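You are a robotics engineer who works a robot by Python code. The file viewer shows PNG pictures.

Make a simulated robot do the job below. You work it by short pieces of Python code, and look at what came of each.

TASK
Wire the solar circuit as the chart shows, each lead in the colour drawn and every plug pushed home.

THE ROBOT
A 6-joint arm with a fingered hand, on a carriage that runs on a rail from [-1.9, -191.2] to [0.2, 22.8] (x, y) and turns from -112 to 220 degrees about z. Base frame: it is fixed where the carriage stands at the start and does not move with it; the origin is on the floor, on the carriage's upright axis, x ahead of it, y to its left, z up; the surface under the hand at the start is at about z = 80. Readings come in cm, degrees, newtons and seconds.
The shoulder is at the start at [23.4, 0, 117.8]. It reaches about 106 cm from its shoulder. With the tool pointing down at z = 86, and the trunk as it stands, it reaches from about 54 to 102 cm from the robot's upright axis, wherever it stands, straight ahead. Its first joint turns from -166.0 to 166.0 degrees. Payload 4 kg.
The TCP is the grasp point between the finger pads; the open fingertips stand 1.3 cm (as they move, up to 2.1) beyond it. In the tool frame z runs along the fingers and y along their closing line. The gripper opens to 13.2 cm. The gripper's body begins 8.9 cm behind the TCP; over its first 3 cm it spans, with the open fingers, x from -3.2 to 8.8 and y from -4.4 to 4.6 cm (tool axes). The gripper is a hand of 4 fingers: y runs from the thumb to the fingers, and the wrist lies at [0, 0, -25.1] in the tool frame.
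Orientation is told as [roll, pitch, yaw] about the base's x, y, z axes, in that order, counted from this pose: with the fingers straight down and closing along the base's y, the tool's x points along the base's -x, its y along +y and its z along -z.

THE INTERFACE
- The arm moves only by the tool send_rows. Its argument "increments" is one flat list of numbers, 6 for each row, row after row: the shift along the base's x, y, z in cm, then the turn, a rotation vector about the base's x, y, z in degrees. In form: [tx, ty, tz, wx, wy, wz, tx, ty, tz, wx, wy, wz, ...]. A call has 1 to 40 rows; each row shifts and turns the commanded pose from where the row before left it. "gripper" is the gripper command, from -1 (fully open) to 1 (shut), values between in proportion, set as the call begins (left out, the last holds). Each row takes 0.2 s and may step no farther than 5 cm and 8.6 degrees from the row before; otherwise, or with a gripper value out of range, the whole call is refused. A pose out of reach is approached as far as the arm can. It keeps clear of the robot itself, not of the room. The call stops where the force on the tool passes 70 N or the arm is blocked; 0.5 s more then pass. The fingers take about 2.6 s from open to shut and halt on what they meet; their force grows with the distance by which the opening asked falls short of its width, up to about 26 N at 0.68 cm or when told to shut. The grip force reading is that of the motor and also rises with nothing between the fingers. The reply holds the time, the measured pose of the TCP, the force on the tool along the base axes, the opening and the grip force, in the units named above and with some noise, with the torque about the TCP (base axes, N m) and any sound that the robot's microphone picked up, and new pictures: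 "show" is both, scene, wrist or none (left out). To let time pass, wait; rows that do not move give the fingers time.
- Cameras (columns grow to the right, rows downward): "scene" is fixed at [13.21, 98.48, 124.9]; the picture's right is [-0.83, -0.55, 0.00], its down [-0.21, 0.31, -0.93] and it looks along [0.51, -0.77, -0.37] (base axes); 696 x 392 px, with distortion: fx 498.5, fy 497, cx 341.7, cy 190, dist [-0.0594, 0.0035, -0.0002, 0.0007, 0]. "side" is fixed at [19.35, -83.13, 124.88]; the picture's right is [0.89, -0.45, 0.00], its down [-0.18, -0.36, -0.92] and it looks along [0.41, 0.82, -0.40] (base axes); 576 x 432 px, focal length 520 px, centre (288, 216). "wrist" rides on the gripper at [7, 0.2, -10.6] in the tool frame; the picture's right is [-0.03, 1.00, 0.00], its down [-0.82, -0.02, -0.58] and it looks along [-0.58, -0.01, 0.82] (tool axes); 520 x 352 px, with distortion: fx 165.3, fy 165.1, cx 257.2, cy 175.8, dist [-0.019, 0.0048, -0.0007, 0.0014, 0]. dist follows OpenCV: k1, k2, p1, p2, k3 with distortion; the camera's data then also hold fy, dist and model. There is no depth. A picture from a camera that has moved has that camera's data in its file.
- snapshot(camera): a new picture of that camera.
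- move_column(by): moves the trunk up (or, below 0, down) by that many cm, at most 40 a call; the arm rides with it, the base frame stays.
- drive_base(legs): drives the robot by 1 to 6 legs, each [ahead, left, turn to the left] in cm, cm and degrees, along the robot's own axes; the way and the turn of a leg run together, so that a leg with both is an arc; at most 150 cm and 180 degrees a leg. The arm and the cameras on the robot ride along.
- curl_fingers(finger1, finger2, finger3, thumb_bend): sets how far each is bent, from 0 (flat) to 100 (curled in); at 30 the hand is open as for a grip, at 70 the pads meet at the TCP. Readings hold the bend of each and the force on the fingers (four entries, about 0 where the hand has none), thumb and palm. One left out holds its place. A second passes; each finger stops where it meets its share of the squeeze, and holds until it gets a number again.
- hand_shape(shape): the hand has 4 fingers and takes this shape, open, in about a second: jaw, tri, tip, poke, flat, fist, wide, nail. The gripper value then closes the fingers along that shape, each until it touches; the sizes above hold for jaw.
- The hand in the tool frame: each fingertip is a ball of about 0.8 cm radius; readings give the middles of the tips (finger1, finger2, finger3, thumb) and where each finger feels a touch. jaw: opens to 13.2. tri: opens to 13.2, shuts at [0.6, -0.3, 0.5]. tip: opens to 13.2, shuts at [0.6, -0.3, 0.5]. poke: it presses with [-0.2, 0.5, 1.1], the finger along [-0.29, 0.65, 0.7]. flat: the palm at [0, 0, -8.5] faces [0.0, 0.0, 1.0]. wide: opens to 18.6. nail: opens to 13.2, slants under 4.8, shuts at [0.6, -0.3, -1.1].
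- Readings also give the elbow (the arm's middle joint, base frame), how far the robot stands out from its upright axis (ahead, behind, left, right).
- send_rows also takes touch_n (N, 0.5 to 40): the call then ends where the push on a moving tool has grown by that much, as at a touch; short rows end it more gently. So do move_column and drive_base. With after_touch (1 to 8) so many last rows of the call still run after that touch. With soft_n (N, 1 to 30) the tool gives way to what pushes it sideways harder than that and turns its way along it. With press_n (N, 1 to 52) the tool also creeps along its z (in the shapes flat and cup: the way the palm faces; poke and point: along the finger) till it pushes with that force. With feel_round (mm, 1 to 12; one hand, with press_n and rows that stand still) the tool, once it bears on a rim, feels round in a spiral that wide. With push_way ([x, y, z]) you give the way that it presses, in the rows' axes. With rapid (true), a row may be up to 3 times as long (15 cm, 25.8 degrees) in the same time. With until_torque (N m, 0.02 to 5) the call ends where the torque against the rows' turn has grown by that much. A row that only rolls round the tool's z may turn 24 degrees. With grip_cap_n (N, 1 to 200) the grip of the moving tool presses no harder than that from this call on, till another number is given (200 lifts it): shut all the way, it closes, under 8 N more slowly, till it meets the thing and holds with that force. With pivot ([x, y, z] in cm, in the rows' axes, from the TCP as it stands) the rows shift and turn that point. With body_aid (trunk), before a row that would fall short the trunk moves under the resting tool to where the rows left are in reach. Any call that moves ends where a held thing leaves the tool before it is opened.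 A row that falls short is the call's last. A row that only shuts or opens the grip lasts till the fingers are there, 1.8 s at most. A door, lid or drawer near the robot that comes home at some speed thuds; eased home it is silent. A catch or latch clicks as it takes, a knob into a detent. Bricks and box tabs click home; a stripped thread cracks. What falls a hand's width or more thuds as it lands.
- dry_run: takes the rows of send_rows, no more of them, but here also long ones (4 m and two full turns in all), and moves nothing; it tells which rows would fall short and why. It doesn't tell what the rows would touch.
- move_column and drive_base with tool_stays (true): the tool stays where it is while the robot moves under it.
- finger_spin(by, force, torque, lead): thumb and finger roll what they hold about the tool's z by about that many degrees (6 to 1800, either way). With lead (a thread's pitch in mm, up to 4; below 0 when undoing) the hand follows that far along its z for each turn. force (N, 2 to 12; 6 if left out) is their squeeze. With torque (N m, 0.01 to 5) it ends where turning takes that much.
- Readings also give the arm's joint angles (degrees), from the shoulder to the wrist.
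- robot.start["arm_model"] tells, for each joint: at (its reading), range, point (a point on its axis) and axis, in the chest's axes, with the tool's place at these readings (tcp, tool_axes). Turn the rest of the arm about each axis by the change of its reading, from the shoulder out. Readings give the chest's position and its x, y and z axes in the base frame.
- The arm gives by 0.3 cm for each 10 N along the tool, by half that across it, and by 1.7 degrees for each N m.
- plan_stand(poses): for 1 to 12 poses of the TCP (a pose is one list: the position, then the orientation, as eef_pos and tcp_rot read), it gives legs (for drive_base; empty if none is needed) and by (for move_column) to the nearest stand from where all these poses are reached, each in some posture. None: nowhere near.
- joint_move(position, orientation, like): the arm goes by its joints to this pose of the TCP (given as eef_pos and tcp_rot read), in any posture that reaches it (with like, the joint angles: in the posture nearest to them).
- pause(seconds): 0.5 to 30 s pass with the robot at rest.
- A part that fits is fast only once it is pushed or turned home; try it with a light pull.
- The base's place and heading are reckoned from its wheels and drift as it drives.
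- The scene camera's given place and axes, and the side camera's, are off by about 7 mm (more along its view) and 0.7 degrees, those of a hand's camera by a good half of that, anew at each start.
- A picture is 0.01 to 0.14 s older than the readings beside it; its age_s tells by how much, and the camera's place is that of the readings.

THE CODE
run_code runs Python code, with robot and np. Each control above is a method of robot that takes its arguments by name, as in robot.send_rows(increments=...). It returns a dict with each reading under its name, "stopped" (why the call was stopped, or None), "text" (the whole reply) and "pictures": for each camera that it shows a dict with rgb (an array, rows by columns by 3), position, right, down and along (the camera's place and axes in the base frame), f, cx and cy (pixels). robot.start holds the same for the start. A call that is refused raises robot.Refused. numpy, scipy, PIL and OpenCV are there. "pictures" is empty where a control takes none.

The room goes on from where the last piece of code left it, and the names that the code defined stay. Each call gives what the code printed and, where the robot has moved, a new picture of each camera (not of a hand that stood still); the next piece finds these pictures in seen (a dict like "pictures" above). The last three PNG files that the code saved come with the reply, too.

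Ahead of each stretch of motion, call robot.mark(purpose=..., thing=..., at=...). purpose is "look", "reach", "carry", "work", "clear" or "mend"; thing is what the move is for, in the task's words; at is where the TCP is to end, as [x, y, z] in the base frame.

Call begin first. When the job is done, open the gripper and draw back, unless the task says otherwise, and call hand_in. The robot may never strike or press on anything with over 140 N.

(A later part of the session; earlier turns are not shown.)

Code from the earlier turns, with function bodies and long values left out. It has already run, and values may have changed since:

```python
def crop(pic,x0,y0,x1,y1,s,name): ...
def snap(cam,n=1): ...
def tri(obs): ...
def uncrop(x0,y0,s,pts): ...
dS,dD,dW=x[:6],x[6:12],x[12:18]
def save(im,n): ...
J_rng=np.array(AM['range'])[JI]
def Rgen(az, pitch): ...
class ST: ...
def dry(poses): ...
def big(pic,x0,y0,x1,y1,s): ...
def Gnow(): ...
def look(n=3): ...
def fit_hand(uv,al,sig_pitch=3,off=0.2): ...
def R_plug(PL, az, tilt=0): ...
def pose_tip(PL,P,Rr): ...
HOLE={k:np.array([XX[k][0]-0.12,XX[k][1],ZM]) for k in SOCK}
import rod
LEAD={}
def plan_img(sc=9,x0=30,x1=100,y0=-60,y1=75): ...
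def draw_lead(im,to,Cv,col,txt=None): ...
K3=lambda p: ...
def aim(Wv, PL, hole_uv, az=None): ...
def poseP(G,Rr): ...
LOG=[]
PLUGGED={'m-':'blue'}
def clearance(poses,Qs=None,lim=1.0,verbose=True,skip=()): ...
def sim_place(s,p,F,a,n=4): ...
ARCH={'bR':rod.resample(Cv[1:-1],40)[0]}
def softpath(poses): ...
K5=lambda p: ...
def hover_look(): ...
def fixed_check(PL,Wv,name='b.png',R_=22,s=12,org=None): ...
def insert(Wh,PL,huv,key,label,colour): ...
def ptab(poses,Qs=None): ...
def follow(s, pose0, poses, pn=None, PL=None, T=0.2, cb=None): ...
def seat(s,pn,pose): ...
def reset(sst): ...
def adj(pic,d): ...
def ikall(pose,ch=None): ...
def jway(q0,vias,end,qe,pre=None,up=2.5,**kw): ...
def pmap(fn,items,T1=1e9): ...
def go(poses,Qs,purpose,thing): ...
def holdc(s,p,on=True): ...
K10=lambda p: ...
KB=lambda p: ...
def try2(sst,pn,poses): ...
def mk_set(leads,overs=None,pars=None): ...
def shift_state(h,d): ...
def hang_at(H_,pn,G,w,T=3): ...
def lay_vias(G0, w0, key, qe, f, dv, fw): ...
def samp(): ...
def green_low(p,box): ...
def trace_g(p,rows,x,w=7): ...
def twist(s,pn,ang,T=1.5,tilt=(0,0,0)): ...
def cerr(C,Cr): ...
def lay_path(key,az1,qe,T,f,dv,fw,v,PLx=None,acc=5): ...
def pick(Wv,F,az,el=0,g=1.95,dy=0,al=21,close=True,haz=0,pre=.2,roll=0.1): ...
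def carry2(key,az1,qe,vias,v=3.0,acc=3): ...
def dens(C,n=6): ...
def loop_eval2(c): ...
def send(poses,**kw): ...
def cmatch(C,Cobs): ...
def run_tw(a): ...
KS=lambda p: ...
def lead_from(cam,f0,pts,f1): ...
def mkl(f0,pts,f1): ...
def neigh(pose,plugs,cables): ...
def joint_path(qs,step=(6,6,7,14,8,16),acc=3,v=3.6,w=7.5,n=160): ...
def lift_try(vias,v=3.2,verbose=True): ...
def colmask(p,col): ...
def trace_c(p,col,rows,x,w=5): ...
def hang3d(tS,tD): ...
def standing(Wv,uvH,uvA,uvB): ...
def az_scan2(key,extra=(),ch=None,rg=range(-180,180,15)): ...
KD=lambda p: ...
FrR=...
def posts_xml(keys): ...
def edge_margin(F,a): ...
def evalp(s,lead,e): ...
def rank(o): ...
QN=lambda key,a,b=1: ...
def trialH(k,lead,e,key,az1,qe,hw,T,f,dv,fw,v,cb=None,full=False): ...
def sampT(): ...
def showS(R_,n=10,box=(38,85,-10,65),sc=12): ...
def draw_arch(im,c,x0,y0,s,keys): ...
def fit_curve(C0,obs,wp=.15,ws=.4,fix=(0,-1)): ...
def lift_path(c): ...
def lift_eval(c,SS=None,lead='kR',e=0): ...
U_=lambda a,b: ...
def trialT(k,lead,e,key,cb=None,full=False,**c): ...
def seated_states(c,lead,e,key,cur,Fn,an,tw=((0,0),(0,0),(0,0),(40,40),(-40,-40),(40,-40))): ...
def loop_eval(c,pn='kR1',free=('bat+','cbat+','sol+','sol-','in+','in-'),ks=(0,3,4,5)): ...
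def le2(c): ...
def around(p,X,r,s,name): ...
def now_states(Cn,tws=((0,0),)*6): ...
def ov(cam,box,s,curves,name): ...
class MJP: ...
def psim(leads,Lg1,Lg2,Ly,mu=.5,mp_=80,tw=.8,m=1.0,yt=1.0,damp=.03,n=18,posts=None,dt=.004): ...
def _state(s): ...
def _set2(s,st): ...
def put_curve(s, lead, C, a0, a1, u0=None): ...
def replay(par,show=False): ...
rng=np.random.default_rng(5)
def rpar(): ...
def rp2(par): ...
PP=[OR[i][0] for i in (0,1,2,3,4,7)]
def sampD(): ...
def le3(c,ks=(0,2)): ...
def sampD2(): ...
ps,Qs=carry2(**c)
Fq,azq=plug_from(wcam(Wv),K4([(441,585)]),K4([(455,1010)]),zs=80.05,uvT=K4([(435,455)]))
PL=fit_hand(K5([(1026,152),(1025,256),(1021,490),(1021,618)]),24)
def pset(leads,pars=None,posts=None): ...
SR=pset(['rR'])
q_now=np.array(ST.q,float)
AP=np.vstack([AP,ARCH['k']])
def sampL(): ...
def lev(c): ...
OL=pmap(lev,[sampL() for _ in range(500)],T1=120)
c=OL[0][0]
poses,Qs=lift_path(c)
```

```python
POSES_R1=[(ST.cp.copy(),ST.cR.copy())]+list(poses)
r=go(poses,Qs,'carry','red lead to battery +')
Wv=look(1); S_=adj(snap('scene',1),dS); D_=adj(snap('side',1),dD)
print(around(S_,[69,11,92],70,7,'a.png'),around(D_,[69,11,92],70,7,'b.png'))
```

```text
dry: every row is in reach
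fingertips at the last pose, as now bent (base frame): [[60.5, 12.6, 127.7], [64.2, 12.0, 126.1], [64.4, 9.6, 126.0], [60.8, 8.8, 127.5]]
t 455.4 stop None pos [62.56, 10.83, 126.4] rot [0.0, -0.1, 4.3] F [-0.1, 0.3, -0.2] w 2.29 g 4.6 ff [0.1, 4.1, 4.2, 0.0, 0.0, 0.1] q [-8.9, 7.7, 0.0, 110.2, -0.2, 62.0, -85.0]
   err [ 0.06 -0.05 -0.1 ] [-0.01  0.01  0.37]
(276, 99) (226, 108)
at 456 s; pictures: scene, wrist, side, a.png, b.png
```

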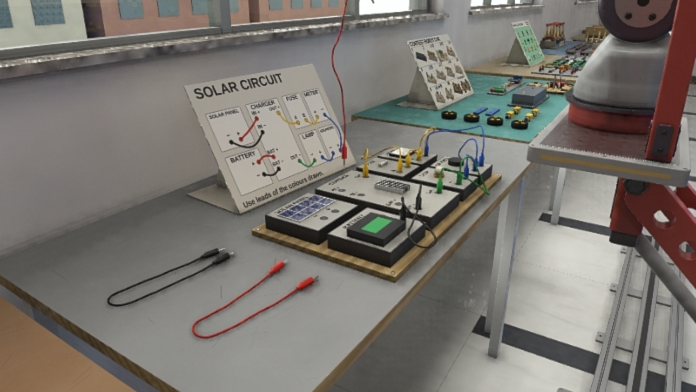

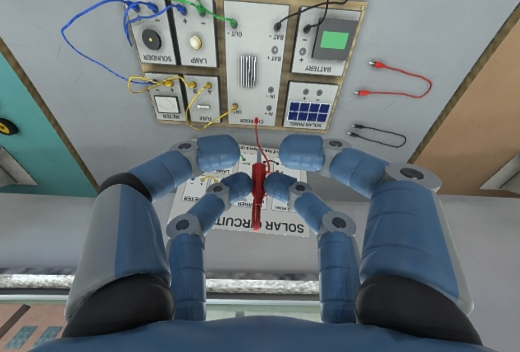

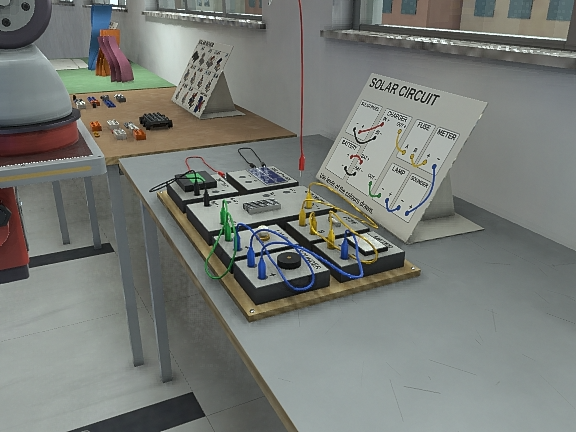

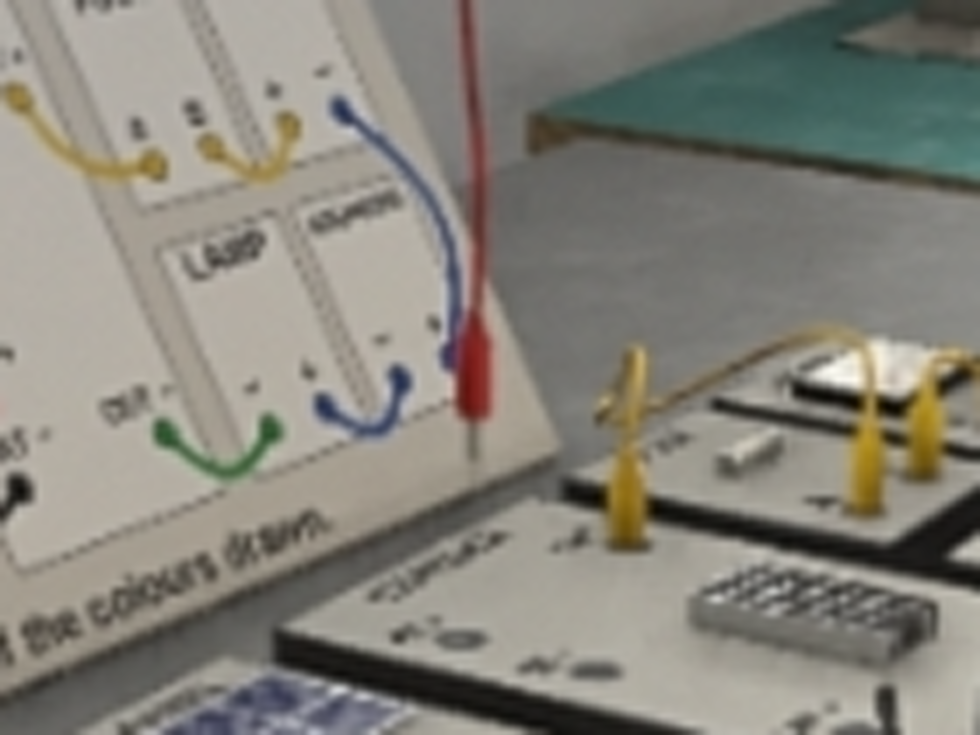

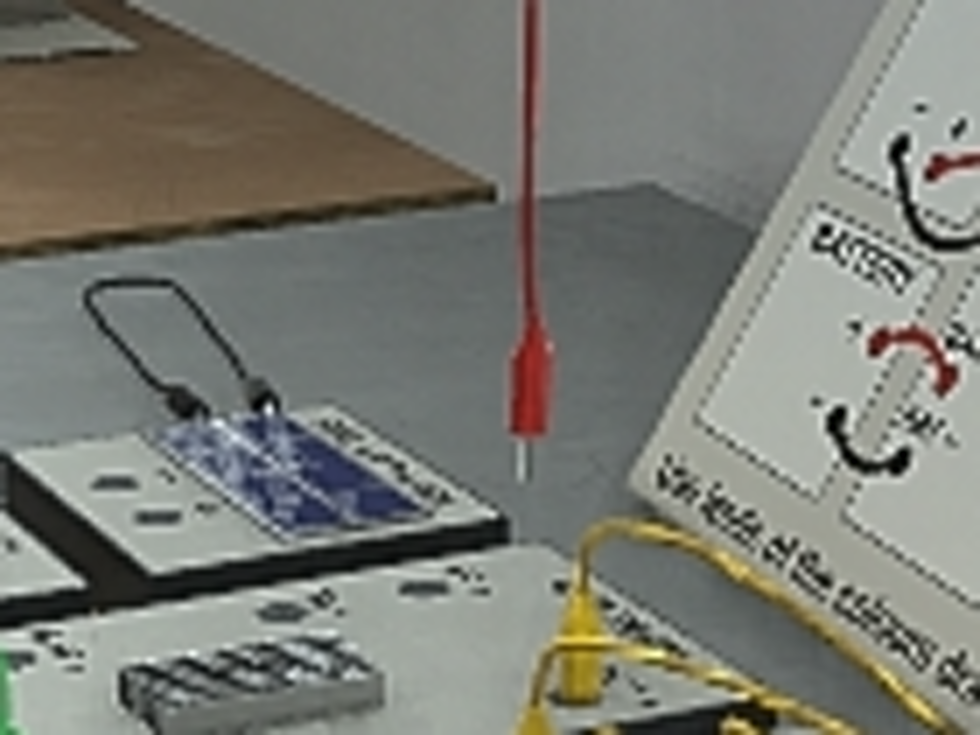

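```python
S2_=adj(snap('scene',1),dS); D2_=adj(snap('side',1),dD)
print(tri([(S_,uncrop(276,99,7,[(474,463)])[0]),(D_,uncrop(226,108,7,[(523,483)])[0])]))
save(np.hstack([big(p,320,0,370,180,5) for p in (S_,S2_)]+[big(p,276,0,326,180,5) for p in (D_,D2_)]),'a.png')
HR=[]
for sst in SR:
    s=reset(sst); F0,a0=s.plug('rR0'); s.hold('rR0'); sim_place(s,'rR0',POSES_R1[0][0]+POSES_R1[0][1]@PL['F'],POSES_R1[0][1]@PL['a'],n=1)
    follow(s,POSES_R1[0],POSES_R1[1:],'rR0'); s.wait(4); HR.append((s,s.state(),POSES_R1[-1],Qs[-1])); print(s.curve('rR')[-1].round(1),s.plug('rR1')[1].round(2))
ov(S2_,(290,0,400,180),5,[reset(h[:2]).curve('rR') for h in HR],'b.png'); ov(D2_,(250,0,360,180),5,[reset(h[:2]).curve('rR') for h in HR],'c.png')
```

```text
(array([69.9 , 10.72, 88.61]), [array([0.22, 0.4 ]), array([ 0.23, -0.41])])
[67.1 11.6 85.7] [-0.06 -0.03 -1.  ]
[67.1 13.  86.4] [-0.05  0.05 -1.  ]
[66.2 11.  85.2] [-0.11 -0.11 -0.99]
[65.8 12.6 86. ] [-0.12  0.08 -0.99]
[66.9 11.5 85.4] [-0.05 -0.03 -1.  ]
[65.6 11.8 85.4] [-0.12 -0.05 -0.99]
at 457 s; pictures: a.png, b.png, c.png
```

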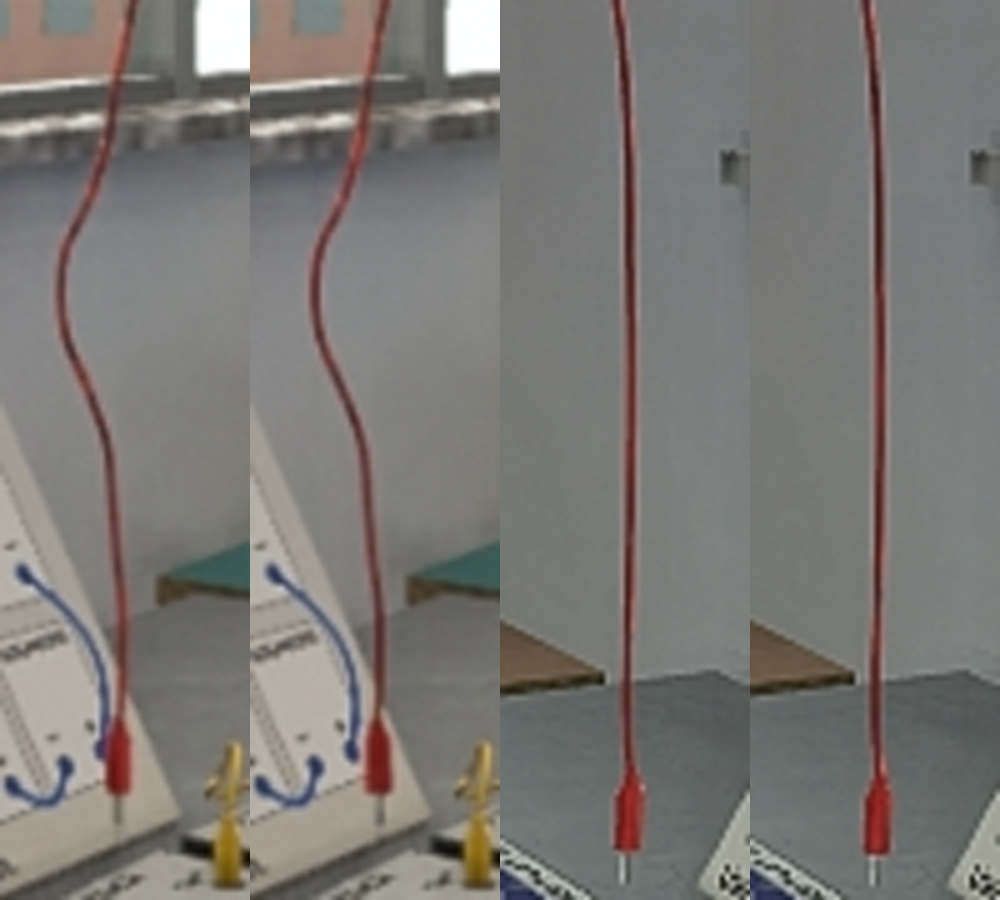

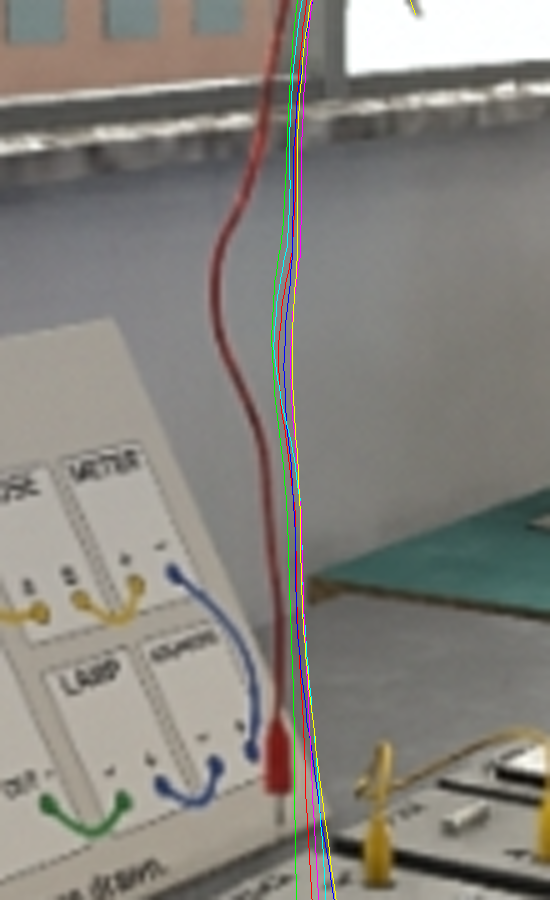

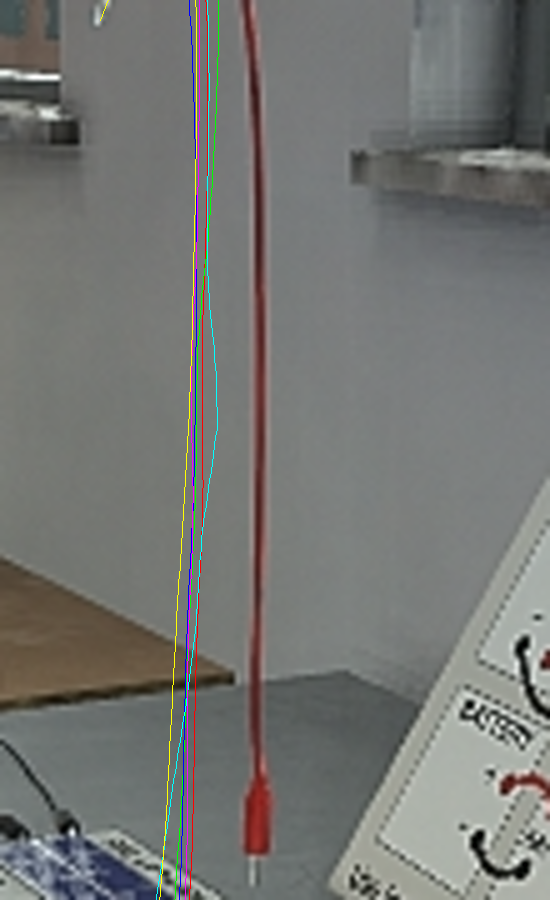

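```python
S,D=S2_,D2_
tS=trace_c(S,'r',range(142,0,-4),345); tD=trace_c(D,'r',range(152,0,-4),302)
Ch3=hang3d(trace_c(S,'r',range(142,0,-1),345),tD[:-2]); tipR=tri([(S,np.array([320+(380-250)/5,825/5])-.5),(D,np.array([276+(875-750)/5,885/5])-.5)])[0]; print(tipR, Ch3[::3].round(1).tolist())
POSES_SW=list(ps)
def hang_sim(par):
    s=psim(['rR'],**par); s.hold('rR0'); sim_place(s,'rR0',POSES_R1[0][0]+POSES_R1[0][1]@PL['F'],POSES_R1[0][1]@PL['a'],n=1)
    follow(s,POSES_R1[0],POSES_R1[1:],'rR0'); s.wait(1.)
    for _ in range(12): s.wait(.1); s.d.qvel[:]*=.3
    s.wait(.3); return s
def hang_err(par):
    s=hang_sim(par); C=s.curve('rR'); Cd=dens(C,8)
    e=np.linalg.norm(Ch3[:,None]-Cd[None],axis=2).min(1).mean()+.3*np.linalg.norm(C[-1]-tipR)
    return e,C
def rpar2(): return dict(Lg1=round(rng.uniform(4,8.5),1),Lg2=round(rng.uniform(7,16),1),Ly=round(rng.uniform(6,18),1),mu=round(rng.uniform(.4,1.1),2),tw=round(rng.uniform(.3,1.2),2),m=round(rng.uniform(1,3),1),yt=round(rng.uniform(.5,3),1),mp_=round(rng.uniform(10,100)))
OH=pmap(hang_err,[rpar2() for _ in range(400)],T1=130); OH.sort(key=lambda a:a[1][0]); print(len(OH))
for c,o in OH[:12]: print(c,'%.2f'%o[0],o[1][-1].round(1))
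ov(S2_,(290,0,400,180),5,[o[1] for c,o in OH[:6]],'b.png'); ov(D2_,(250,0,360,180),5,[o[1] for c,o in OH[:6]],'c.png')
```

```text
[69.65 10.29 88.69] [[69.8, 10.3, 94.1], [69.6, 10.3, 96.6], [69.7, 10.4, 99.2], [69.8, 10.6, 101.6], [69.9, 10.7, 104.0], [70.1, 11.1, 106.3], [70.6, 12.0, 108.6], [70.9, 12.8, 110.7], [70.9, 12.9, 113.1], [70.4, 11.9, 115.4], [69.9, 11.2, 117.7], [69.7, 11.0, 119.9]]
152
{'Lg1': 7.0, 'Lg2': 8.5, 'Ly': 11.2, 'mu': 0.95, 'tw': 1.03, 'm': 2.6, 'yt': 3.0, 'mp_': 76} 0.55 [69.7 10.  88.8]
{'Lg1': 5.9, 'Lg2': 8.6, 'Ly': 15.1, 'mu': 0.99, 'tw': 0.92, 'm': 2.6, 'yt': 2.5, 'mp_': 79} 0.60 [69.6 10.1 88.7]
{'Lg1': 7.4, 'Lg2': 12.0, 'Ly': 8.3, 'mu': 0.95, 'tw': 0.76, 'm': 2.6, 'yt': 1.6, 'mp_': 59} 0.80 [69.3  9.6 89. ]
{'Lg1': 7.0, 'Lg2': 7.6, 'Ly': 9.4, 'mu': 0.99, 'tw': 0.31, 'm': 2.2, 'yt': 1.6, 'mp_': 60} 0.84 [69.5 10.1 88.4]
{'Lg1': 5.2, 'Lg2': 10.8, 'Ly': 16.0, 'mu': 0.78, 'tw': 0.78, 'm': 2.8, 'yt': 0.6, 'mp_': 94} 0.84 [68.9 10.2 89.1]
{'Lg1': 7.5, 'Lg2': 9.6, 'Ly': 7.8, 'mu': 0.74, 'tw': 0.46, 'm': 2.3, 'yt': 3.0, 'mp_': 92} 0.86 [69.1 10.2 87.7]
{'Lg1': 6.2, 'Lg2': 11.8, 'Ly': 6.7, 'mu': 0.83, 'tw': 0.41, 'm': 1.9, 'yt': 2.4, 'mp_': 27} 0.86 [68.4  9.3 88. ]
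{'Lg1': 7.1, 'Lg2': 7.2, 'Ly': 11.1, 'mu': 1.07, 'tw': 0.98, 'm': 2.7, 'yt': 1.6, 'mp_': 98} 0.87 [69.4 10.7 88.3]
{'Lg1': 6.7, 'Lg2': 7.2, 'Ly': 13.9, 'mu': 0.41, 'tw': 1.01, 'm': 1.3, 'yt': 2.9, 'mp_': 65} 0.90 [69.6 10.3 87.1]
{'Lg1': 5.1, 'Lg2': 7.3, 'Ly': 13.0, 'mu': 0.89, 'tw': 0.69, 'm': 2.0, 'yt': 2.0, 'mp_': 37} 0.98 [69.8  9.8 88.5]
{'Lg1': 8.4, 'Lg2': 12.6, 'Ly': 8.8, 'mu': 0.59, 'tw': 0.42, 'm': 2.7, 'yt': 0.7, 'mp_': 97} 0.99 [69.2 10.3 89. ]
{'Lg1': 7.7, 'Lg2': 8.9, 'Ly': 13.4, 'mu': 0.72, 'tw': 0.68, 'm': 3.0, 'yt': 0.9, 'mp_': 98} 1.01 [69.9 10.  89.3]
at 457 s; pictures: b.png, c.png
```

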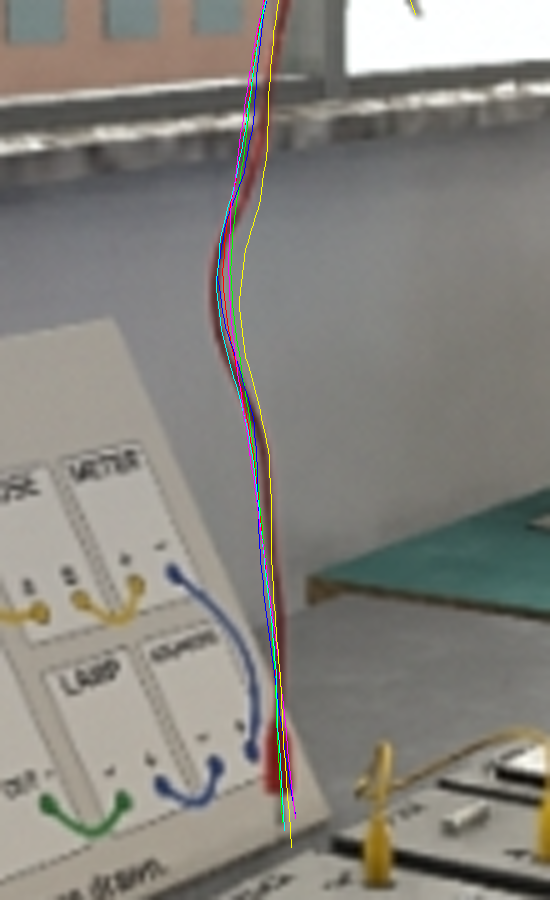

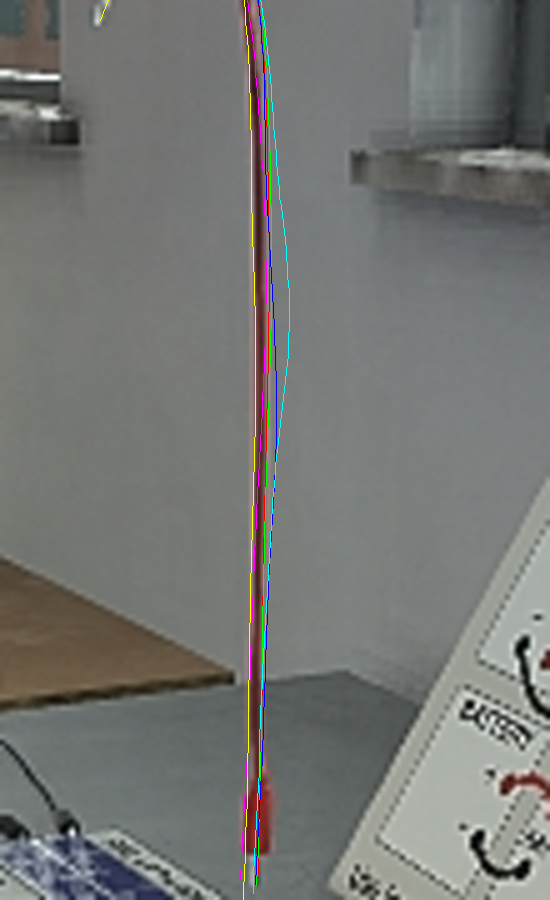

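```python
def joint(par):
    o=replay(par); return hang_err(par)[0],o[0],o[1]
def mut(p):
    return {k:(round(float(v*np.exp(rng.normal(0,.14))),2)) for k,v in p.items()}
base=[c for c,o in OH[:12]]
OJ=pmap(joint,base+[mut(base[i%12]) for i in range(200)],T1=150); OJ.sort(key=lambda a:1.5*a[1][0]+.5*a[1][1]+.5*a[1][2]); print(len(OJ))
for c,o in OJ[:12]: print(c,np.round(o,2))
```

```text
114
{'Lg1': 5.44, 'Lg2': 7.35, 'Ly': 15.6, 'mu': 0.99, 'tw': 0.92, 'm': 2.49, 'yt': 2.77, 'mp_': 71.29} [0.68 0.64 1.45]
{'Lg1': 6.12, 'Lg2': 8.68, 'Ly': 13.56, 'mu': 0.86, 'tw': 1.24, 'm': 2.53, 'yt': 2.47, 'mp_': 84.25} [0.51 0.67 2.  ]
{'Lg1': 6.83, 'Lg2': 6.84, 'Ly': 12.57, 'mu': 1.02, 'tw': 1.22, 'm': 2.98, 'yt': 3.35, 'mp_': 73.12} [0.58 1.03 1.54]
{'Lg1': 5.21, 'Lg2': 9.81, 'Ly': 14.4, 'mu': 0.97, 'tw': 0.87, 'm': 2.3, 'yt': 0.67, 'mp_': 87.22} [0.69 0.5  1.98]
{'Lg1': 6.38, 'Lg2': 7.81, 'Ly': 7.83, 'mu': 0.77, 'tw': 0.35, 'm': 2.23, 'yt': 1.46, 'mp_': 50.58} [0.72 1.06 1.36]
{'Lg1': 4.37, 'Lg2': 9.67, 'Ly': 15.76, 'mu': 1.13, 'tw': 0.91, 'm': 2.62, 'yt': 2.06, 'mp_': 72.85} [0.7  0.46 2.09]
{'Lg1': 5.9, 'Lg2': 8.6, 'Ly': 15.1, 'mu': 0.99, 'tw': 0.92, 'm': 2.6, 'yt': 2.5, 'mp_': 79} [0.6  0.62 2.23]
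{'Lg1': 6.25, 'Lg2': 9.5, 'Ly': 6.01, 'mu': 0.97, 'tw': 0.34, 'm': 2.2, 'yt': 2.14, 'mp_': 33.24} [0.77 1.03 1.38]
{'Lg1': 6.31, 'Lg2': 8.84, 'Ly': 14.97, 'mu': 0.97, 'tw': 0.91, 'm': 2.69, 'yt': 2.45, 'mp_': 105.93} [0.6  0.69 2.31]
{'Lg1': 4.67, 'Lg2': 6.32, 'Ly': 11.87, 'mu': 0.78, 'tw': 0.72, 'm': 1.91, 'yt': 2.7, 'mp_': 30.64} [0.78 0.71 1.81]
{'Lg1': 5.2, 'Lg2': 10.8, 'Ly': 16.0, 'mu': 0.78, 'tw': 0.78, 'm': 2.8, 'yt': 0.6, 'mp_': 94} [0.84 0.5  1.88]
{'Lg1': 6.5, 'Lg2': 7.7, 'Ly': 13.5, 'mu': 1.18, 'tw': 1.04, 'm': 2.61, 'yt': 1.4, 'mp_': 93.58} [0.7  0.75 2.15]
at 457 s; pictures: none, as the robot has not moved
```

```python
PP2=[OJ[i][0] for i in (0,1,2,4,3,7)]
HR=[]
for par in PP2:
    s=hang_sim(par); d=tipR-s.curve('rR')[-1]; HR.append(((s,s.state(),POSES_R1[-1],Qs[-1]),d)); print(d.round(1),end=' ')
Wv=look(); crop(Wv,220,110,305,220,11,'a.png')
q_now=np.array(ST.q,float); G_now=Gnow(); print(G_now)
az_scan2('bat+'); print({a:QN('bat+',a) for a in (-75,-60,-50)})
```

```text
[-0.1 -0.2  0.6] [0.3 0.1 0.1] [-0.3 -0.2 -0. ] [0.6 0.2 0.9] [0.6 0.2 0.3] [0.9 0.4 0.8] [ 64.36  10.97 125.9 ]
bat+ () -180:-0.2 -165:-0.6x -150:-1.1x -135:-0.3 -120:0.0 -105:-0.5 -90:-0.2 -75:0.1 -60:0.9 -45:0.4 -30:0.1 -15:-0.1 0:-0.1 15:-0.1 30:-0.1 45:-0.3 60:-0.4 75:-0.4 90:-0.4 105:-0.5 120:-0.4 135:-0.4 150:-0.9 165:-0.8
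{-75: [-10.0, 49.0, 130.0, -98.0, -21.0, -87.0], -60: [-11.0, 49.0, 126.0, -120.0, -23.0, -78.0], -50: [-12.0, 50.0, 123.0, -132.0, -25.0, -74.0]}
at 457 s; pictures: a.png
```

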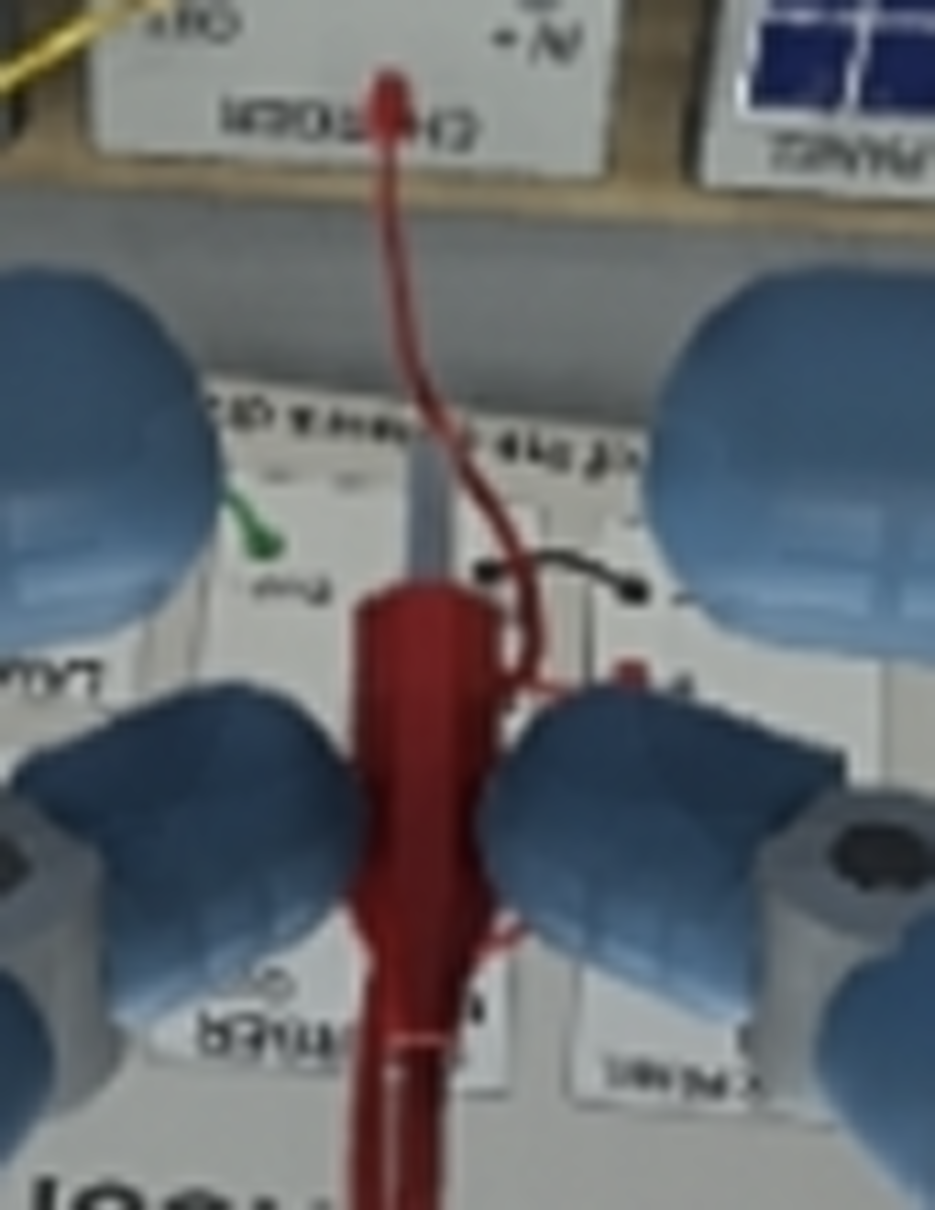

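```python
PL=fit_hand(K3([(430,436),(428,582),(np.nan,np.nan),(418,1040)]),25); print(PL)
qeR=np.array(ikall(pose_tip(PL,HOLE['bat+']+[0,0,1],R_plug(PL,-60)))[1]); print(qeR)
def lay2(T,dv,v,q5c,key='bat+',az1=-60,qe=None,fx=(.3,.6,.78),acc=4):
    qe=qeR if qe is None else np.array(qe)
    end=pose_tip(PL,HOLE[key]+[0,0,1.0],R_plug(PL,az1)); G0=G_now+np.array(T)-tipR; G1=HOLE[key]+[0,0,7]; w0=q_now[3:]
    q7c=qe[5]+(w0[2]-qe[5])*.2
    ws=[(w0[0]+(q5c-w0[0])*.5,(w0[1]+11)/2,(w0[2]+q7c)/2),(q5c+2,11,q7c),(q5c-2,-10,q7c)]
    dd=[np.array(dv[0]),np.array(dv[1]),np.array(dv[1])*.7]
    ps,Qs=jway(q_now,[(G0,w0)]+[(G0+(G1-G0)*a+d,w) for a,d,w in zip(fx,dd,ws)],end,qe,v=v,acc=acc,w=8.2); ps[-1]=end; return ps,Qs
def trialR(k,lead,e,key,cb=None,**c):
    h,d=HR[k]; h=shift_state(h,d); s=reset(h[:2]); pn=lead+str(e)
    poses,Qs=lay2(key=key,**c); n=len(poses)
    ps=[(p+d*(1-min(1,max(0,(i-5)/(n-9)))),R_) for i,(p,R_) in enumerate(poses)]
    follow(s,h[2],ps,pn,cb=cb); s.wait(.4); Chov=s.curve(lead)
    seat(s,pn,ps[-1])
    PLUGGED[key]='x'; o=evalp(s,lead,e); del PLUGGED[key]; o['n']=n; o['Chov']=Chov; return o
c0=dict(T=[69.8,10.3,85],dv=[[1.2,-.8,-.9],[-1.6,-.6,-1.9]],v=2.5,q5c=-100)
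ps,Qs=lay2(**c0); ptab(ps,Qs); clearance(ps,Qs,1.0)
im,to=plan_img(14,40,85,-5,45)
for k in range(6):
    o=trialR(k,'rR',0,'bat+',**c0); print(o['F'].round(1),round(o['az']),round(o['el']),o['clr'],round(o['soft'],1),o['apex'].round(1),round(rank(o),2)); draw_lead(im,to,o['C'],(255,0,0))
save(im,'a.png')
```

```text
F [-1.03 -0.22  2.13] pitch 29.9 yaw 1.7 g 1.87 tip [-0.24 -0.17  3.52] res [ 0.42  0.61 -0.48 -0.35  0.17 -0.03 -0.11  1.62]
{'F': array([-1.03, -0.22,  2.13]), 'a': array([0.5 , 0.03, 0.87]), 'u': array([ 0.87,  0.  , -0.5 ]), 'tip': array([-0.24, -0.17,  3.52])}
[  -6.05   51.99  124.01 -117.19  -31.55  -86.21]
0 [ 64.5   10.93 125.32] [-176.   89.] roll -0 [ -9.   8. 110.  -0.  62. -85.]
1 [ 64.5   10.95 124.06] [-176.   88.] roll -1 [ -9.  10. 110.  -1.  62. -85.]
2 [ 64.36  10.99 122.18] [-173.   87.] roll -3 [-10.  12. 111.  -3.  61. -85.]
3 [ 64.06  11.12 120.34] [-167.   87.] roll -7 [-13.  12. 114.  -9.  58. -85.]
4 [ 63.87  11.33 119.06] [-160.   87.] roll -12 [-16.  13. 116. -15.  55. -85.]
5 [ 63.72  11.56 117.88] [-153.   86.] roll -16 [-18.  13. 119. -21.  52. -85.]
6 [ 63.56  11.83 116.69] [-145.   85.] roll -19 [-20.  13. 121. -27.  48. -85.]
7 [ 63.4   12.12 115.49] [-137.   83.] roll -22 [-22.  14. 124. -33.  45. -85.]
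8 [ 63.23  12.44 114.24] [-129.   81.] roll -24 [-24.  14. 127. -39.  42. -85.]
9 [ 62.96  12.81 112.94] [-121.   79.] roll -26 [-25.  15. 129. -46.  39. -85.]
10 [ 62.52  13.25 111.58] [-112.   77.] roll -26 [-26.  15. 132. -52.  35. -86.]
11 [ 61.86  13.74 110.15] [-103.   75.] roll -26 [-26.  16. 135. -59.  32. -86.]
12 [ 61.04  14.28 108.66] [-95.  74.] roll -25 [-26.  17. 137. -66.  28. -86.]
13 [ 60.17  14.83 107.1 ] [-87.  73.] roll -23 [-26.  18. 139. -73.  24. -86.]
14 [ 59.23  15.4  105.48] [-79.  74.] roll -21 [-25.  19. 141. -81.  20. -86.]
15 [ 58.26  16.   103.78] [-72.  75.] roll -18 [-24.  21. 142. -88.  16. -86.]
16 [ 57.19  16.64 101.8 ] [-66.  78.] roll -16 [-22.  23. 142. -95.  11. -86.]
17 [56.37 17.36 99.72] [-65.  85.] roll -13 [-19.  26. 141. -99.   4. -86.]
18 [55.83 18.18 97.79] [-67.  93.] roll -11 [ -16.   30.  139. -101.   -4.  -86.]
19 [55.57 19.25 95.98] [-68. 101.] roll -8 [ -12.   34.  137. -104.  -12.  -85.]
20 [55.39 20.4  94.03] [-65. 108.] roll -6 [ -10.   39.  132. -110.  -20.  -84.]
21 [54.77 21.03 92.1 ] [-62. 115.] roll -4 [  -8.   45.  128. -116.  -27.  -83.]
22 [54.24 21.14 90.41] [-60. 119.] roll -2 [  -6.   49.  125. -118.  -31.  -84.]
23 [54.08 21.14 89.19] [-60. 120.] roll -2 [  -6.   51.  124. -118.  -32.  -85.]
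24 [54.03 21.14 88.57] [-60. 120.] roll -2 [  -6.   52.  124. -117.  -32.  -86.]
close: []
[69.3 11.7 84.6] -54 0 (2.79, 'box9') -1.7 [60.8 30.  90.6] 1.99
[70.2 12.4 84.6] -50 0 (3.63, 'box9') 0.6 [57.5 31.5 89.5] 2.68
[69.4 11.9 84.6] -54 0 (2.97, 'box9') -1.0 [60.3 30.4 90.1] 2.19
[69.9 12.1 84.7] -48 0 (3.08, 'box9') 0.4 [56.1 31.4 88.5] 2.61
[70.2 12.4 84.6] -49 0 (3.55, 'box9') 1.1 [56.6 32.  88.8] 2.83
[70.5 12.4 84.6] -41 0 (3.15, 'box9') -1.2 [53.1 28.9 89.6] 2.15
at 457 s; pictures: a.png
```

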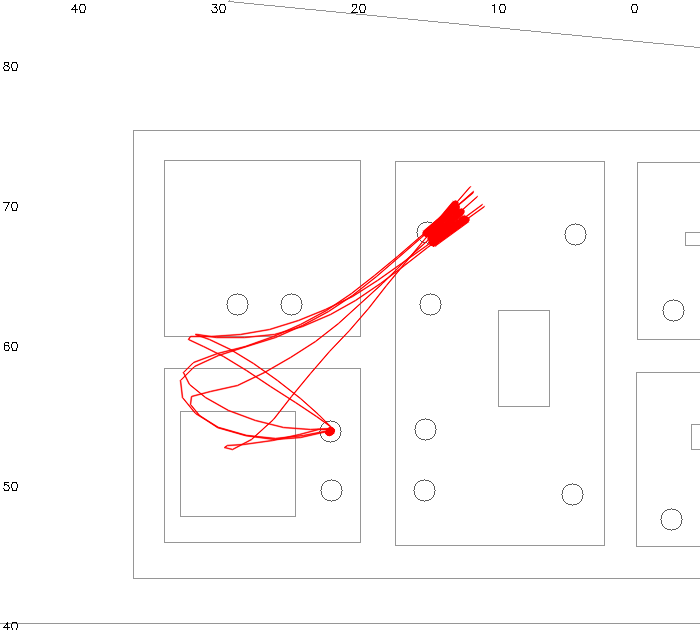

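```python
softpath(ps); POSES_R2=[(ST.cp.copy(),ST.cR.copy())]+list(ps)
r=go(ps,Qs,'carry','red plug to battery +')
Wh=hover_look(); print(around(ST.S,[60,20,86],90,6,'b.png')); crop(Wh,0,0,520,352,2.2,'c.png')
```

```text
soft [36, 34, 33, 31, 30, 29, 28, 27, 26, 25, 23, 22, 20, 18, 16, 14, 12, 10, 8, 7, 6, 4, 3, 2, 2]
dry: every row is in reach
fingertips at the last pose, as now bent (base frame): [[54.5, 16.8, 88.2], [53.2, 20.6, 88.6], [55.1, 21.8, 88.6], [57.7, 18.8, 88.2]]
t 462.1 stop None pos [54.91, 19.66, 88.11] rot [-2.0, -30.0, 121.0] F [0.4, 0.0, 0.3] w 2.29 g 4.5 ff [0.1, 4.1, 4.0, 0.0, 0.1, 0.0] q [-6.0, 52.0, 0.0, 124.0, -116.8, -31.6, -86.4]
   err [-0.04  0.08  0.  ] [0.15 0.02 0.  ]
(270, 131)
at 463 s; pictures: scene, wrist, side, a.png, b.png, c.png
```

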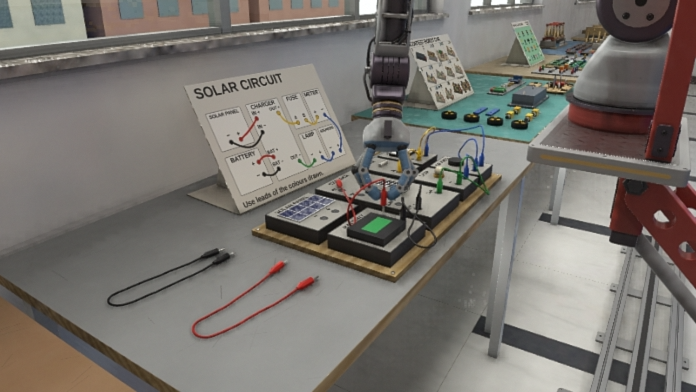

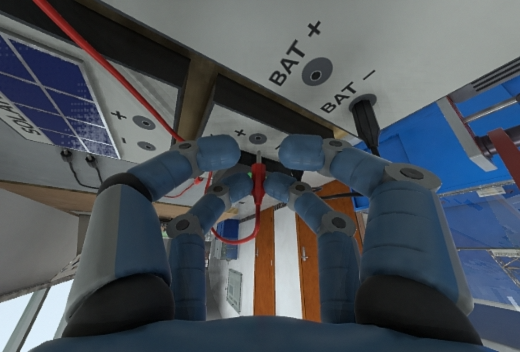

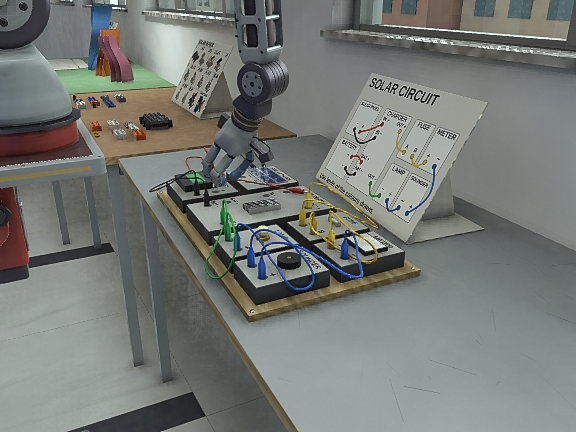

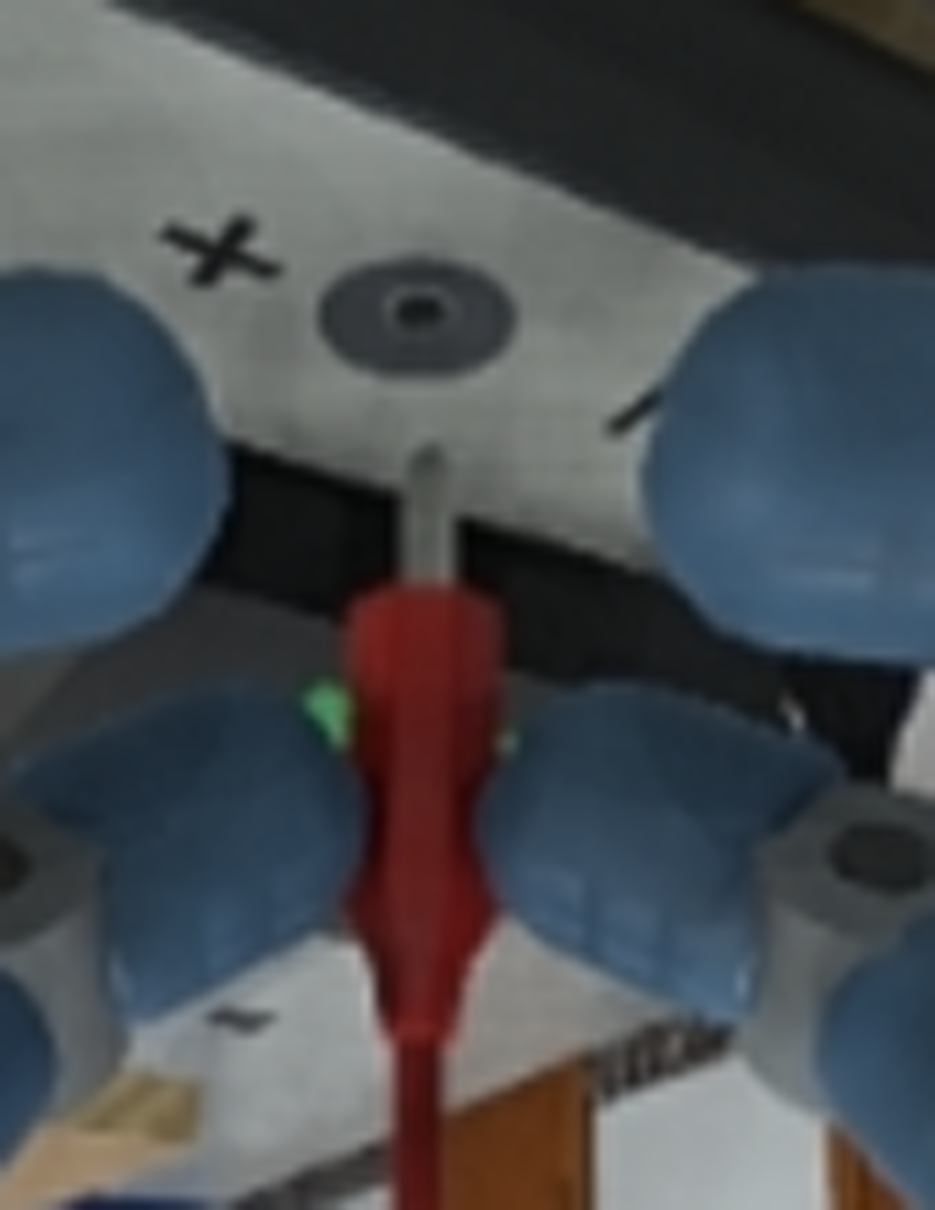

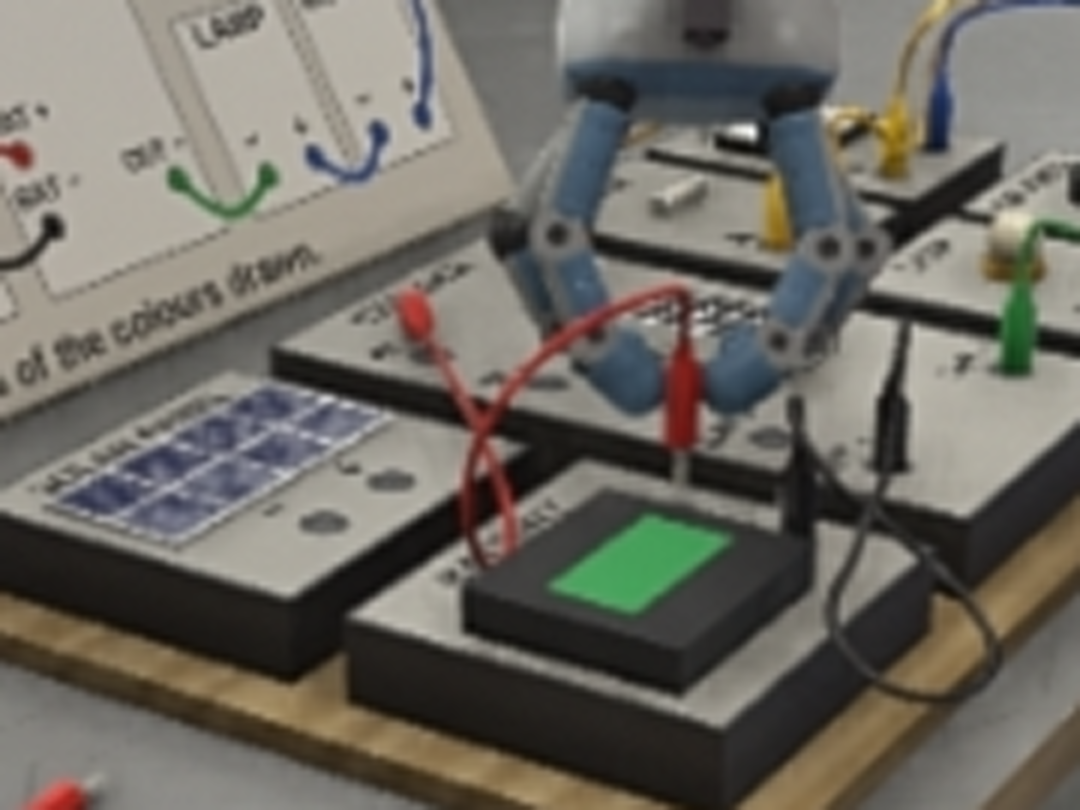

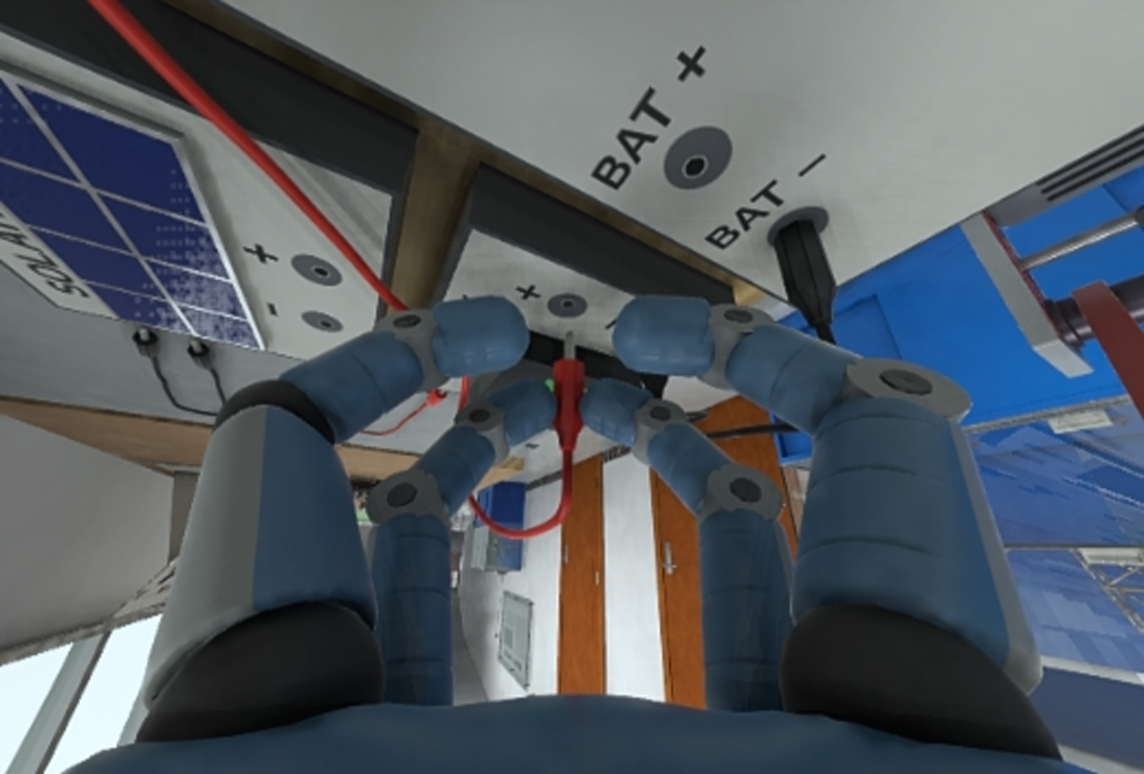

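```python
PL=fit_hand(K3([(430,445),(426,585),(np.nan,np.nan),(418,1043)]),26); print(PL)
fixed_check(PL,Wh)
h,Rn=aim(Wh,PL,K3([(420,313)])); clearance([pose_tip(PL,h-[0,0,1.3],Rn)],lim=1.2)
Rl=Rgen(-60,112); clearance([poseP([h[0],h[1],h[2]+2.3],Rl)],lim=1.2)
```

```text
F [-1.07 -0.22  2.12] pitch 28.9 yaw 1.6 g 1.85 tip [-0.3  -0.18  3.52] res [ 0.08  0.13 -0.1   0.15  0.04 -0.22 -0.16  0.95]
{'F': array([-1.07, -0.22,  2.12]), 'a': array([0.48, 0.03, 0.88]), 'u': array([ 0.88,  0.  , -0.48]), 'tip': array([-0.3 , -0.18,  3.52])}
hole [54.46 21.17 84.17] tip [54.18 21.46 85.21] d [ 0.28 -0.29 -1.04] axis [-0.    0.02 -1.  ] zoff 0.01
close: [(('idle', 'box3'), (0.87, 0)), (('idle', 'box2'), (1.14, 0))]
close: [(('dist', 'box8'), (1.1, 0)), (('tip', 'box8'), (1.18, 0))]
at 463 s; pictures: b.png
```

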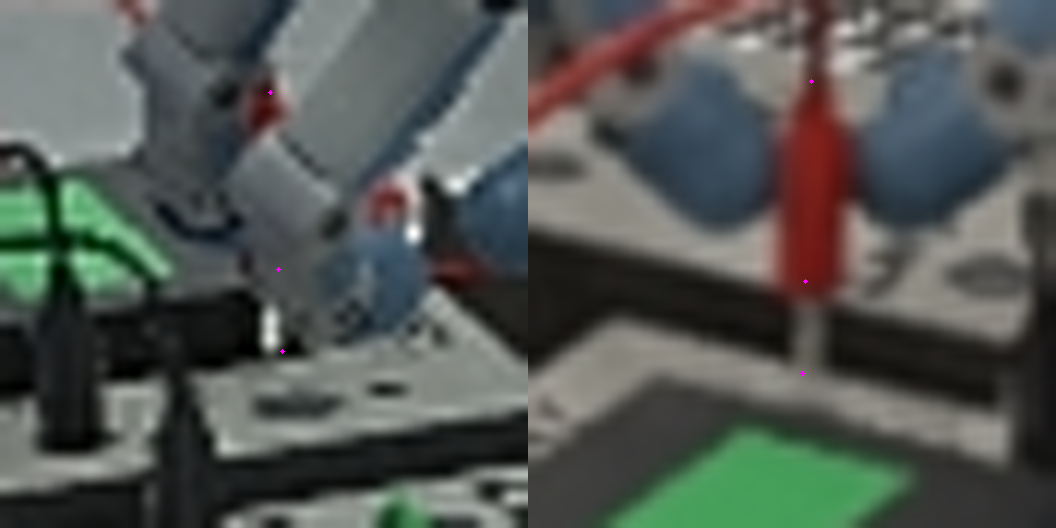

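```python
okg=insert(Wh,PL,K3([(420,313)]),'bat+','battery +','red'); print(okg)
```

```text
hole [54.46 21.17 84.17] tip [54.18 21.46 85.21] d [ 0.28 -0.29 -1.04] axis [-0.    0.02 -1.  ] zoff 0.01
t 464.8 stop None pos [55.08, 19.3, 86.64] rot [-1.5, -28.8, 120.9] F [0.4, 0.0, 2.2] w 2.29 g 4.7 ff [0.0, 4.5, 4.6, 0.0, 0.0, 0.0] q [-6.3, 53.8, 0.0, 123.0, -116.2, -30.0, -86.9]
   err [-0.14 -0.04  0.09] [-0.13  0.05  0.15]
depth 0.47
t 465.8 stop None pos [55.11, 19.32, 85.87] rot [-1.6, -28.7, 120.8] F [0.1, -0.4, 4.5] w 2.29 g 4.9 ff [0.1, 5.3, 5.6, 0.0, 0.0, 0.1] q [-6.1, 54.8, 0.0, 122.5, -115.3, -29.9, -88.0]
   err [-0.11 -0.02  0.07] [-0.17 -0.07  0.  ]
   mean [0.15, -0.13, 5.14] tip [54.35 21.14 82.93] [None, [-1.94, 0.38, 0.21], [-1.89, -0.82, 0.44], None] [[-1.74, 0.92, 0.23], [-1.8, -1.3, 0.4]] [] []
depth 1.24 [0.1, 5.3, 5.6, 0.0, 0.0, 0.1]
curl 64.5 bend [70.0, 64.0, 64.0, 52.0] ff [0.1, 0.0, 0.0, 0.1, 0.0, 0.0] F [0.25, 0.08, 0.9] [[1.79, 1.7, -1.34], [-1.8, 1.73, 0.45], [-1.77, -1.81, 0.53], [1.87, -2.0, -1.12]] None None
t 468.2 stop None pos [55.27, 19.5, 87.47] rot [-0.2, -22.2, 120.1] F [0.9, -0.6, -0.6] w 2.3 g 0.0 ff [0.1, 0.1, 0.0, 0.0, 0.0, 0.1] q [-10.0, 50.6, 0.0, 124.8, -119.1, -24.1, -79.9]
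   err [-0.1  -0.07 -0.15] [ 0.27 -0.06 -0.  ]
curl 71 bend [70.0, 69.0, 69.0, 99.0] ff [0.0, 9.0, 9.0, 0.1, 0.0, 0.0] F [-0.1, 0.16, 1.08] [[1.79, 1.7, -1.34], [-1.84, 0.99, 0.67], [-1.75, -1.07, 0.62], [1.87, -2.0, -1.12]] [None, [-1.77, 0.42, 0.72], [-1.86, -0.46, 0.7], None] None
   HEARD snap
t 471.0 stop None pos [55.24, 19.58, 86.7] rot [-0.3, -22.3, 120.2] F [0.2, 1.7, 13.5] w 2.34 g 9.9 ff [0.0, 10.5, 10.6, 0.0, 0.1, 0.0] q [-9.9, 52.0, 0.0, 124.3, -117.3, -23.8, -82.0]
   err [-0.13  0.01  0.48] [ 0.4  -0.09  0.06]
   mean [-0.4, 1.27, 14.23] tip [54.6  21.07 83.56] [None, [-1.74, 0.61, 0.64], [-1.78, -0.53, 0.57], None] [[-1.81, 1.11, 0.45], [-1.74, -0.97, 0.48]] ['heard'] []
HEARD ['snap']
True
at 471 s; pictures: scene, wrist, side, a.png
```

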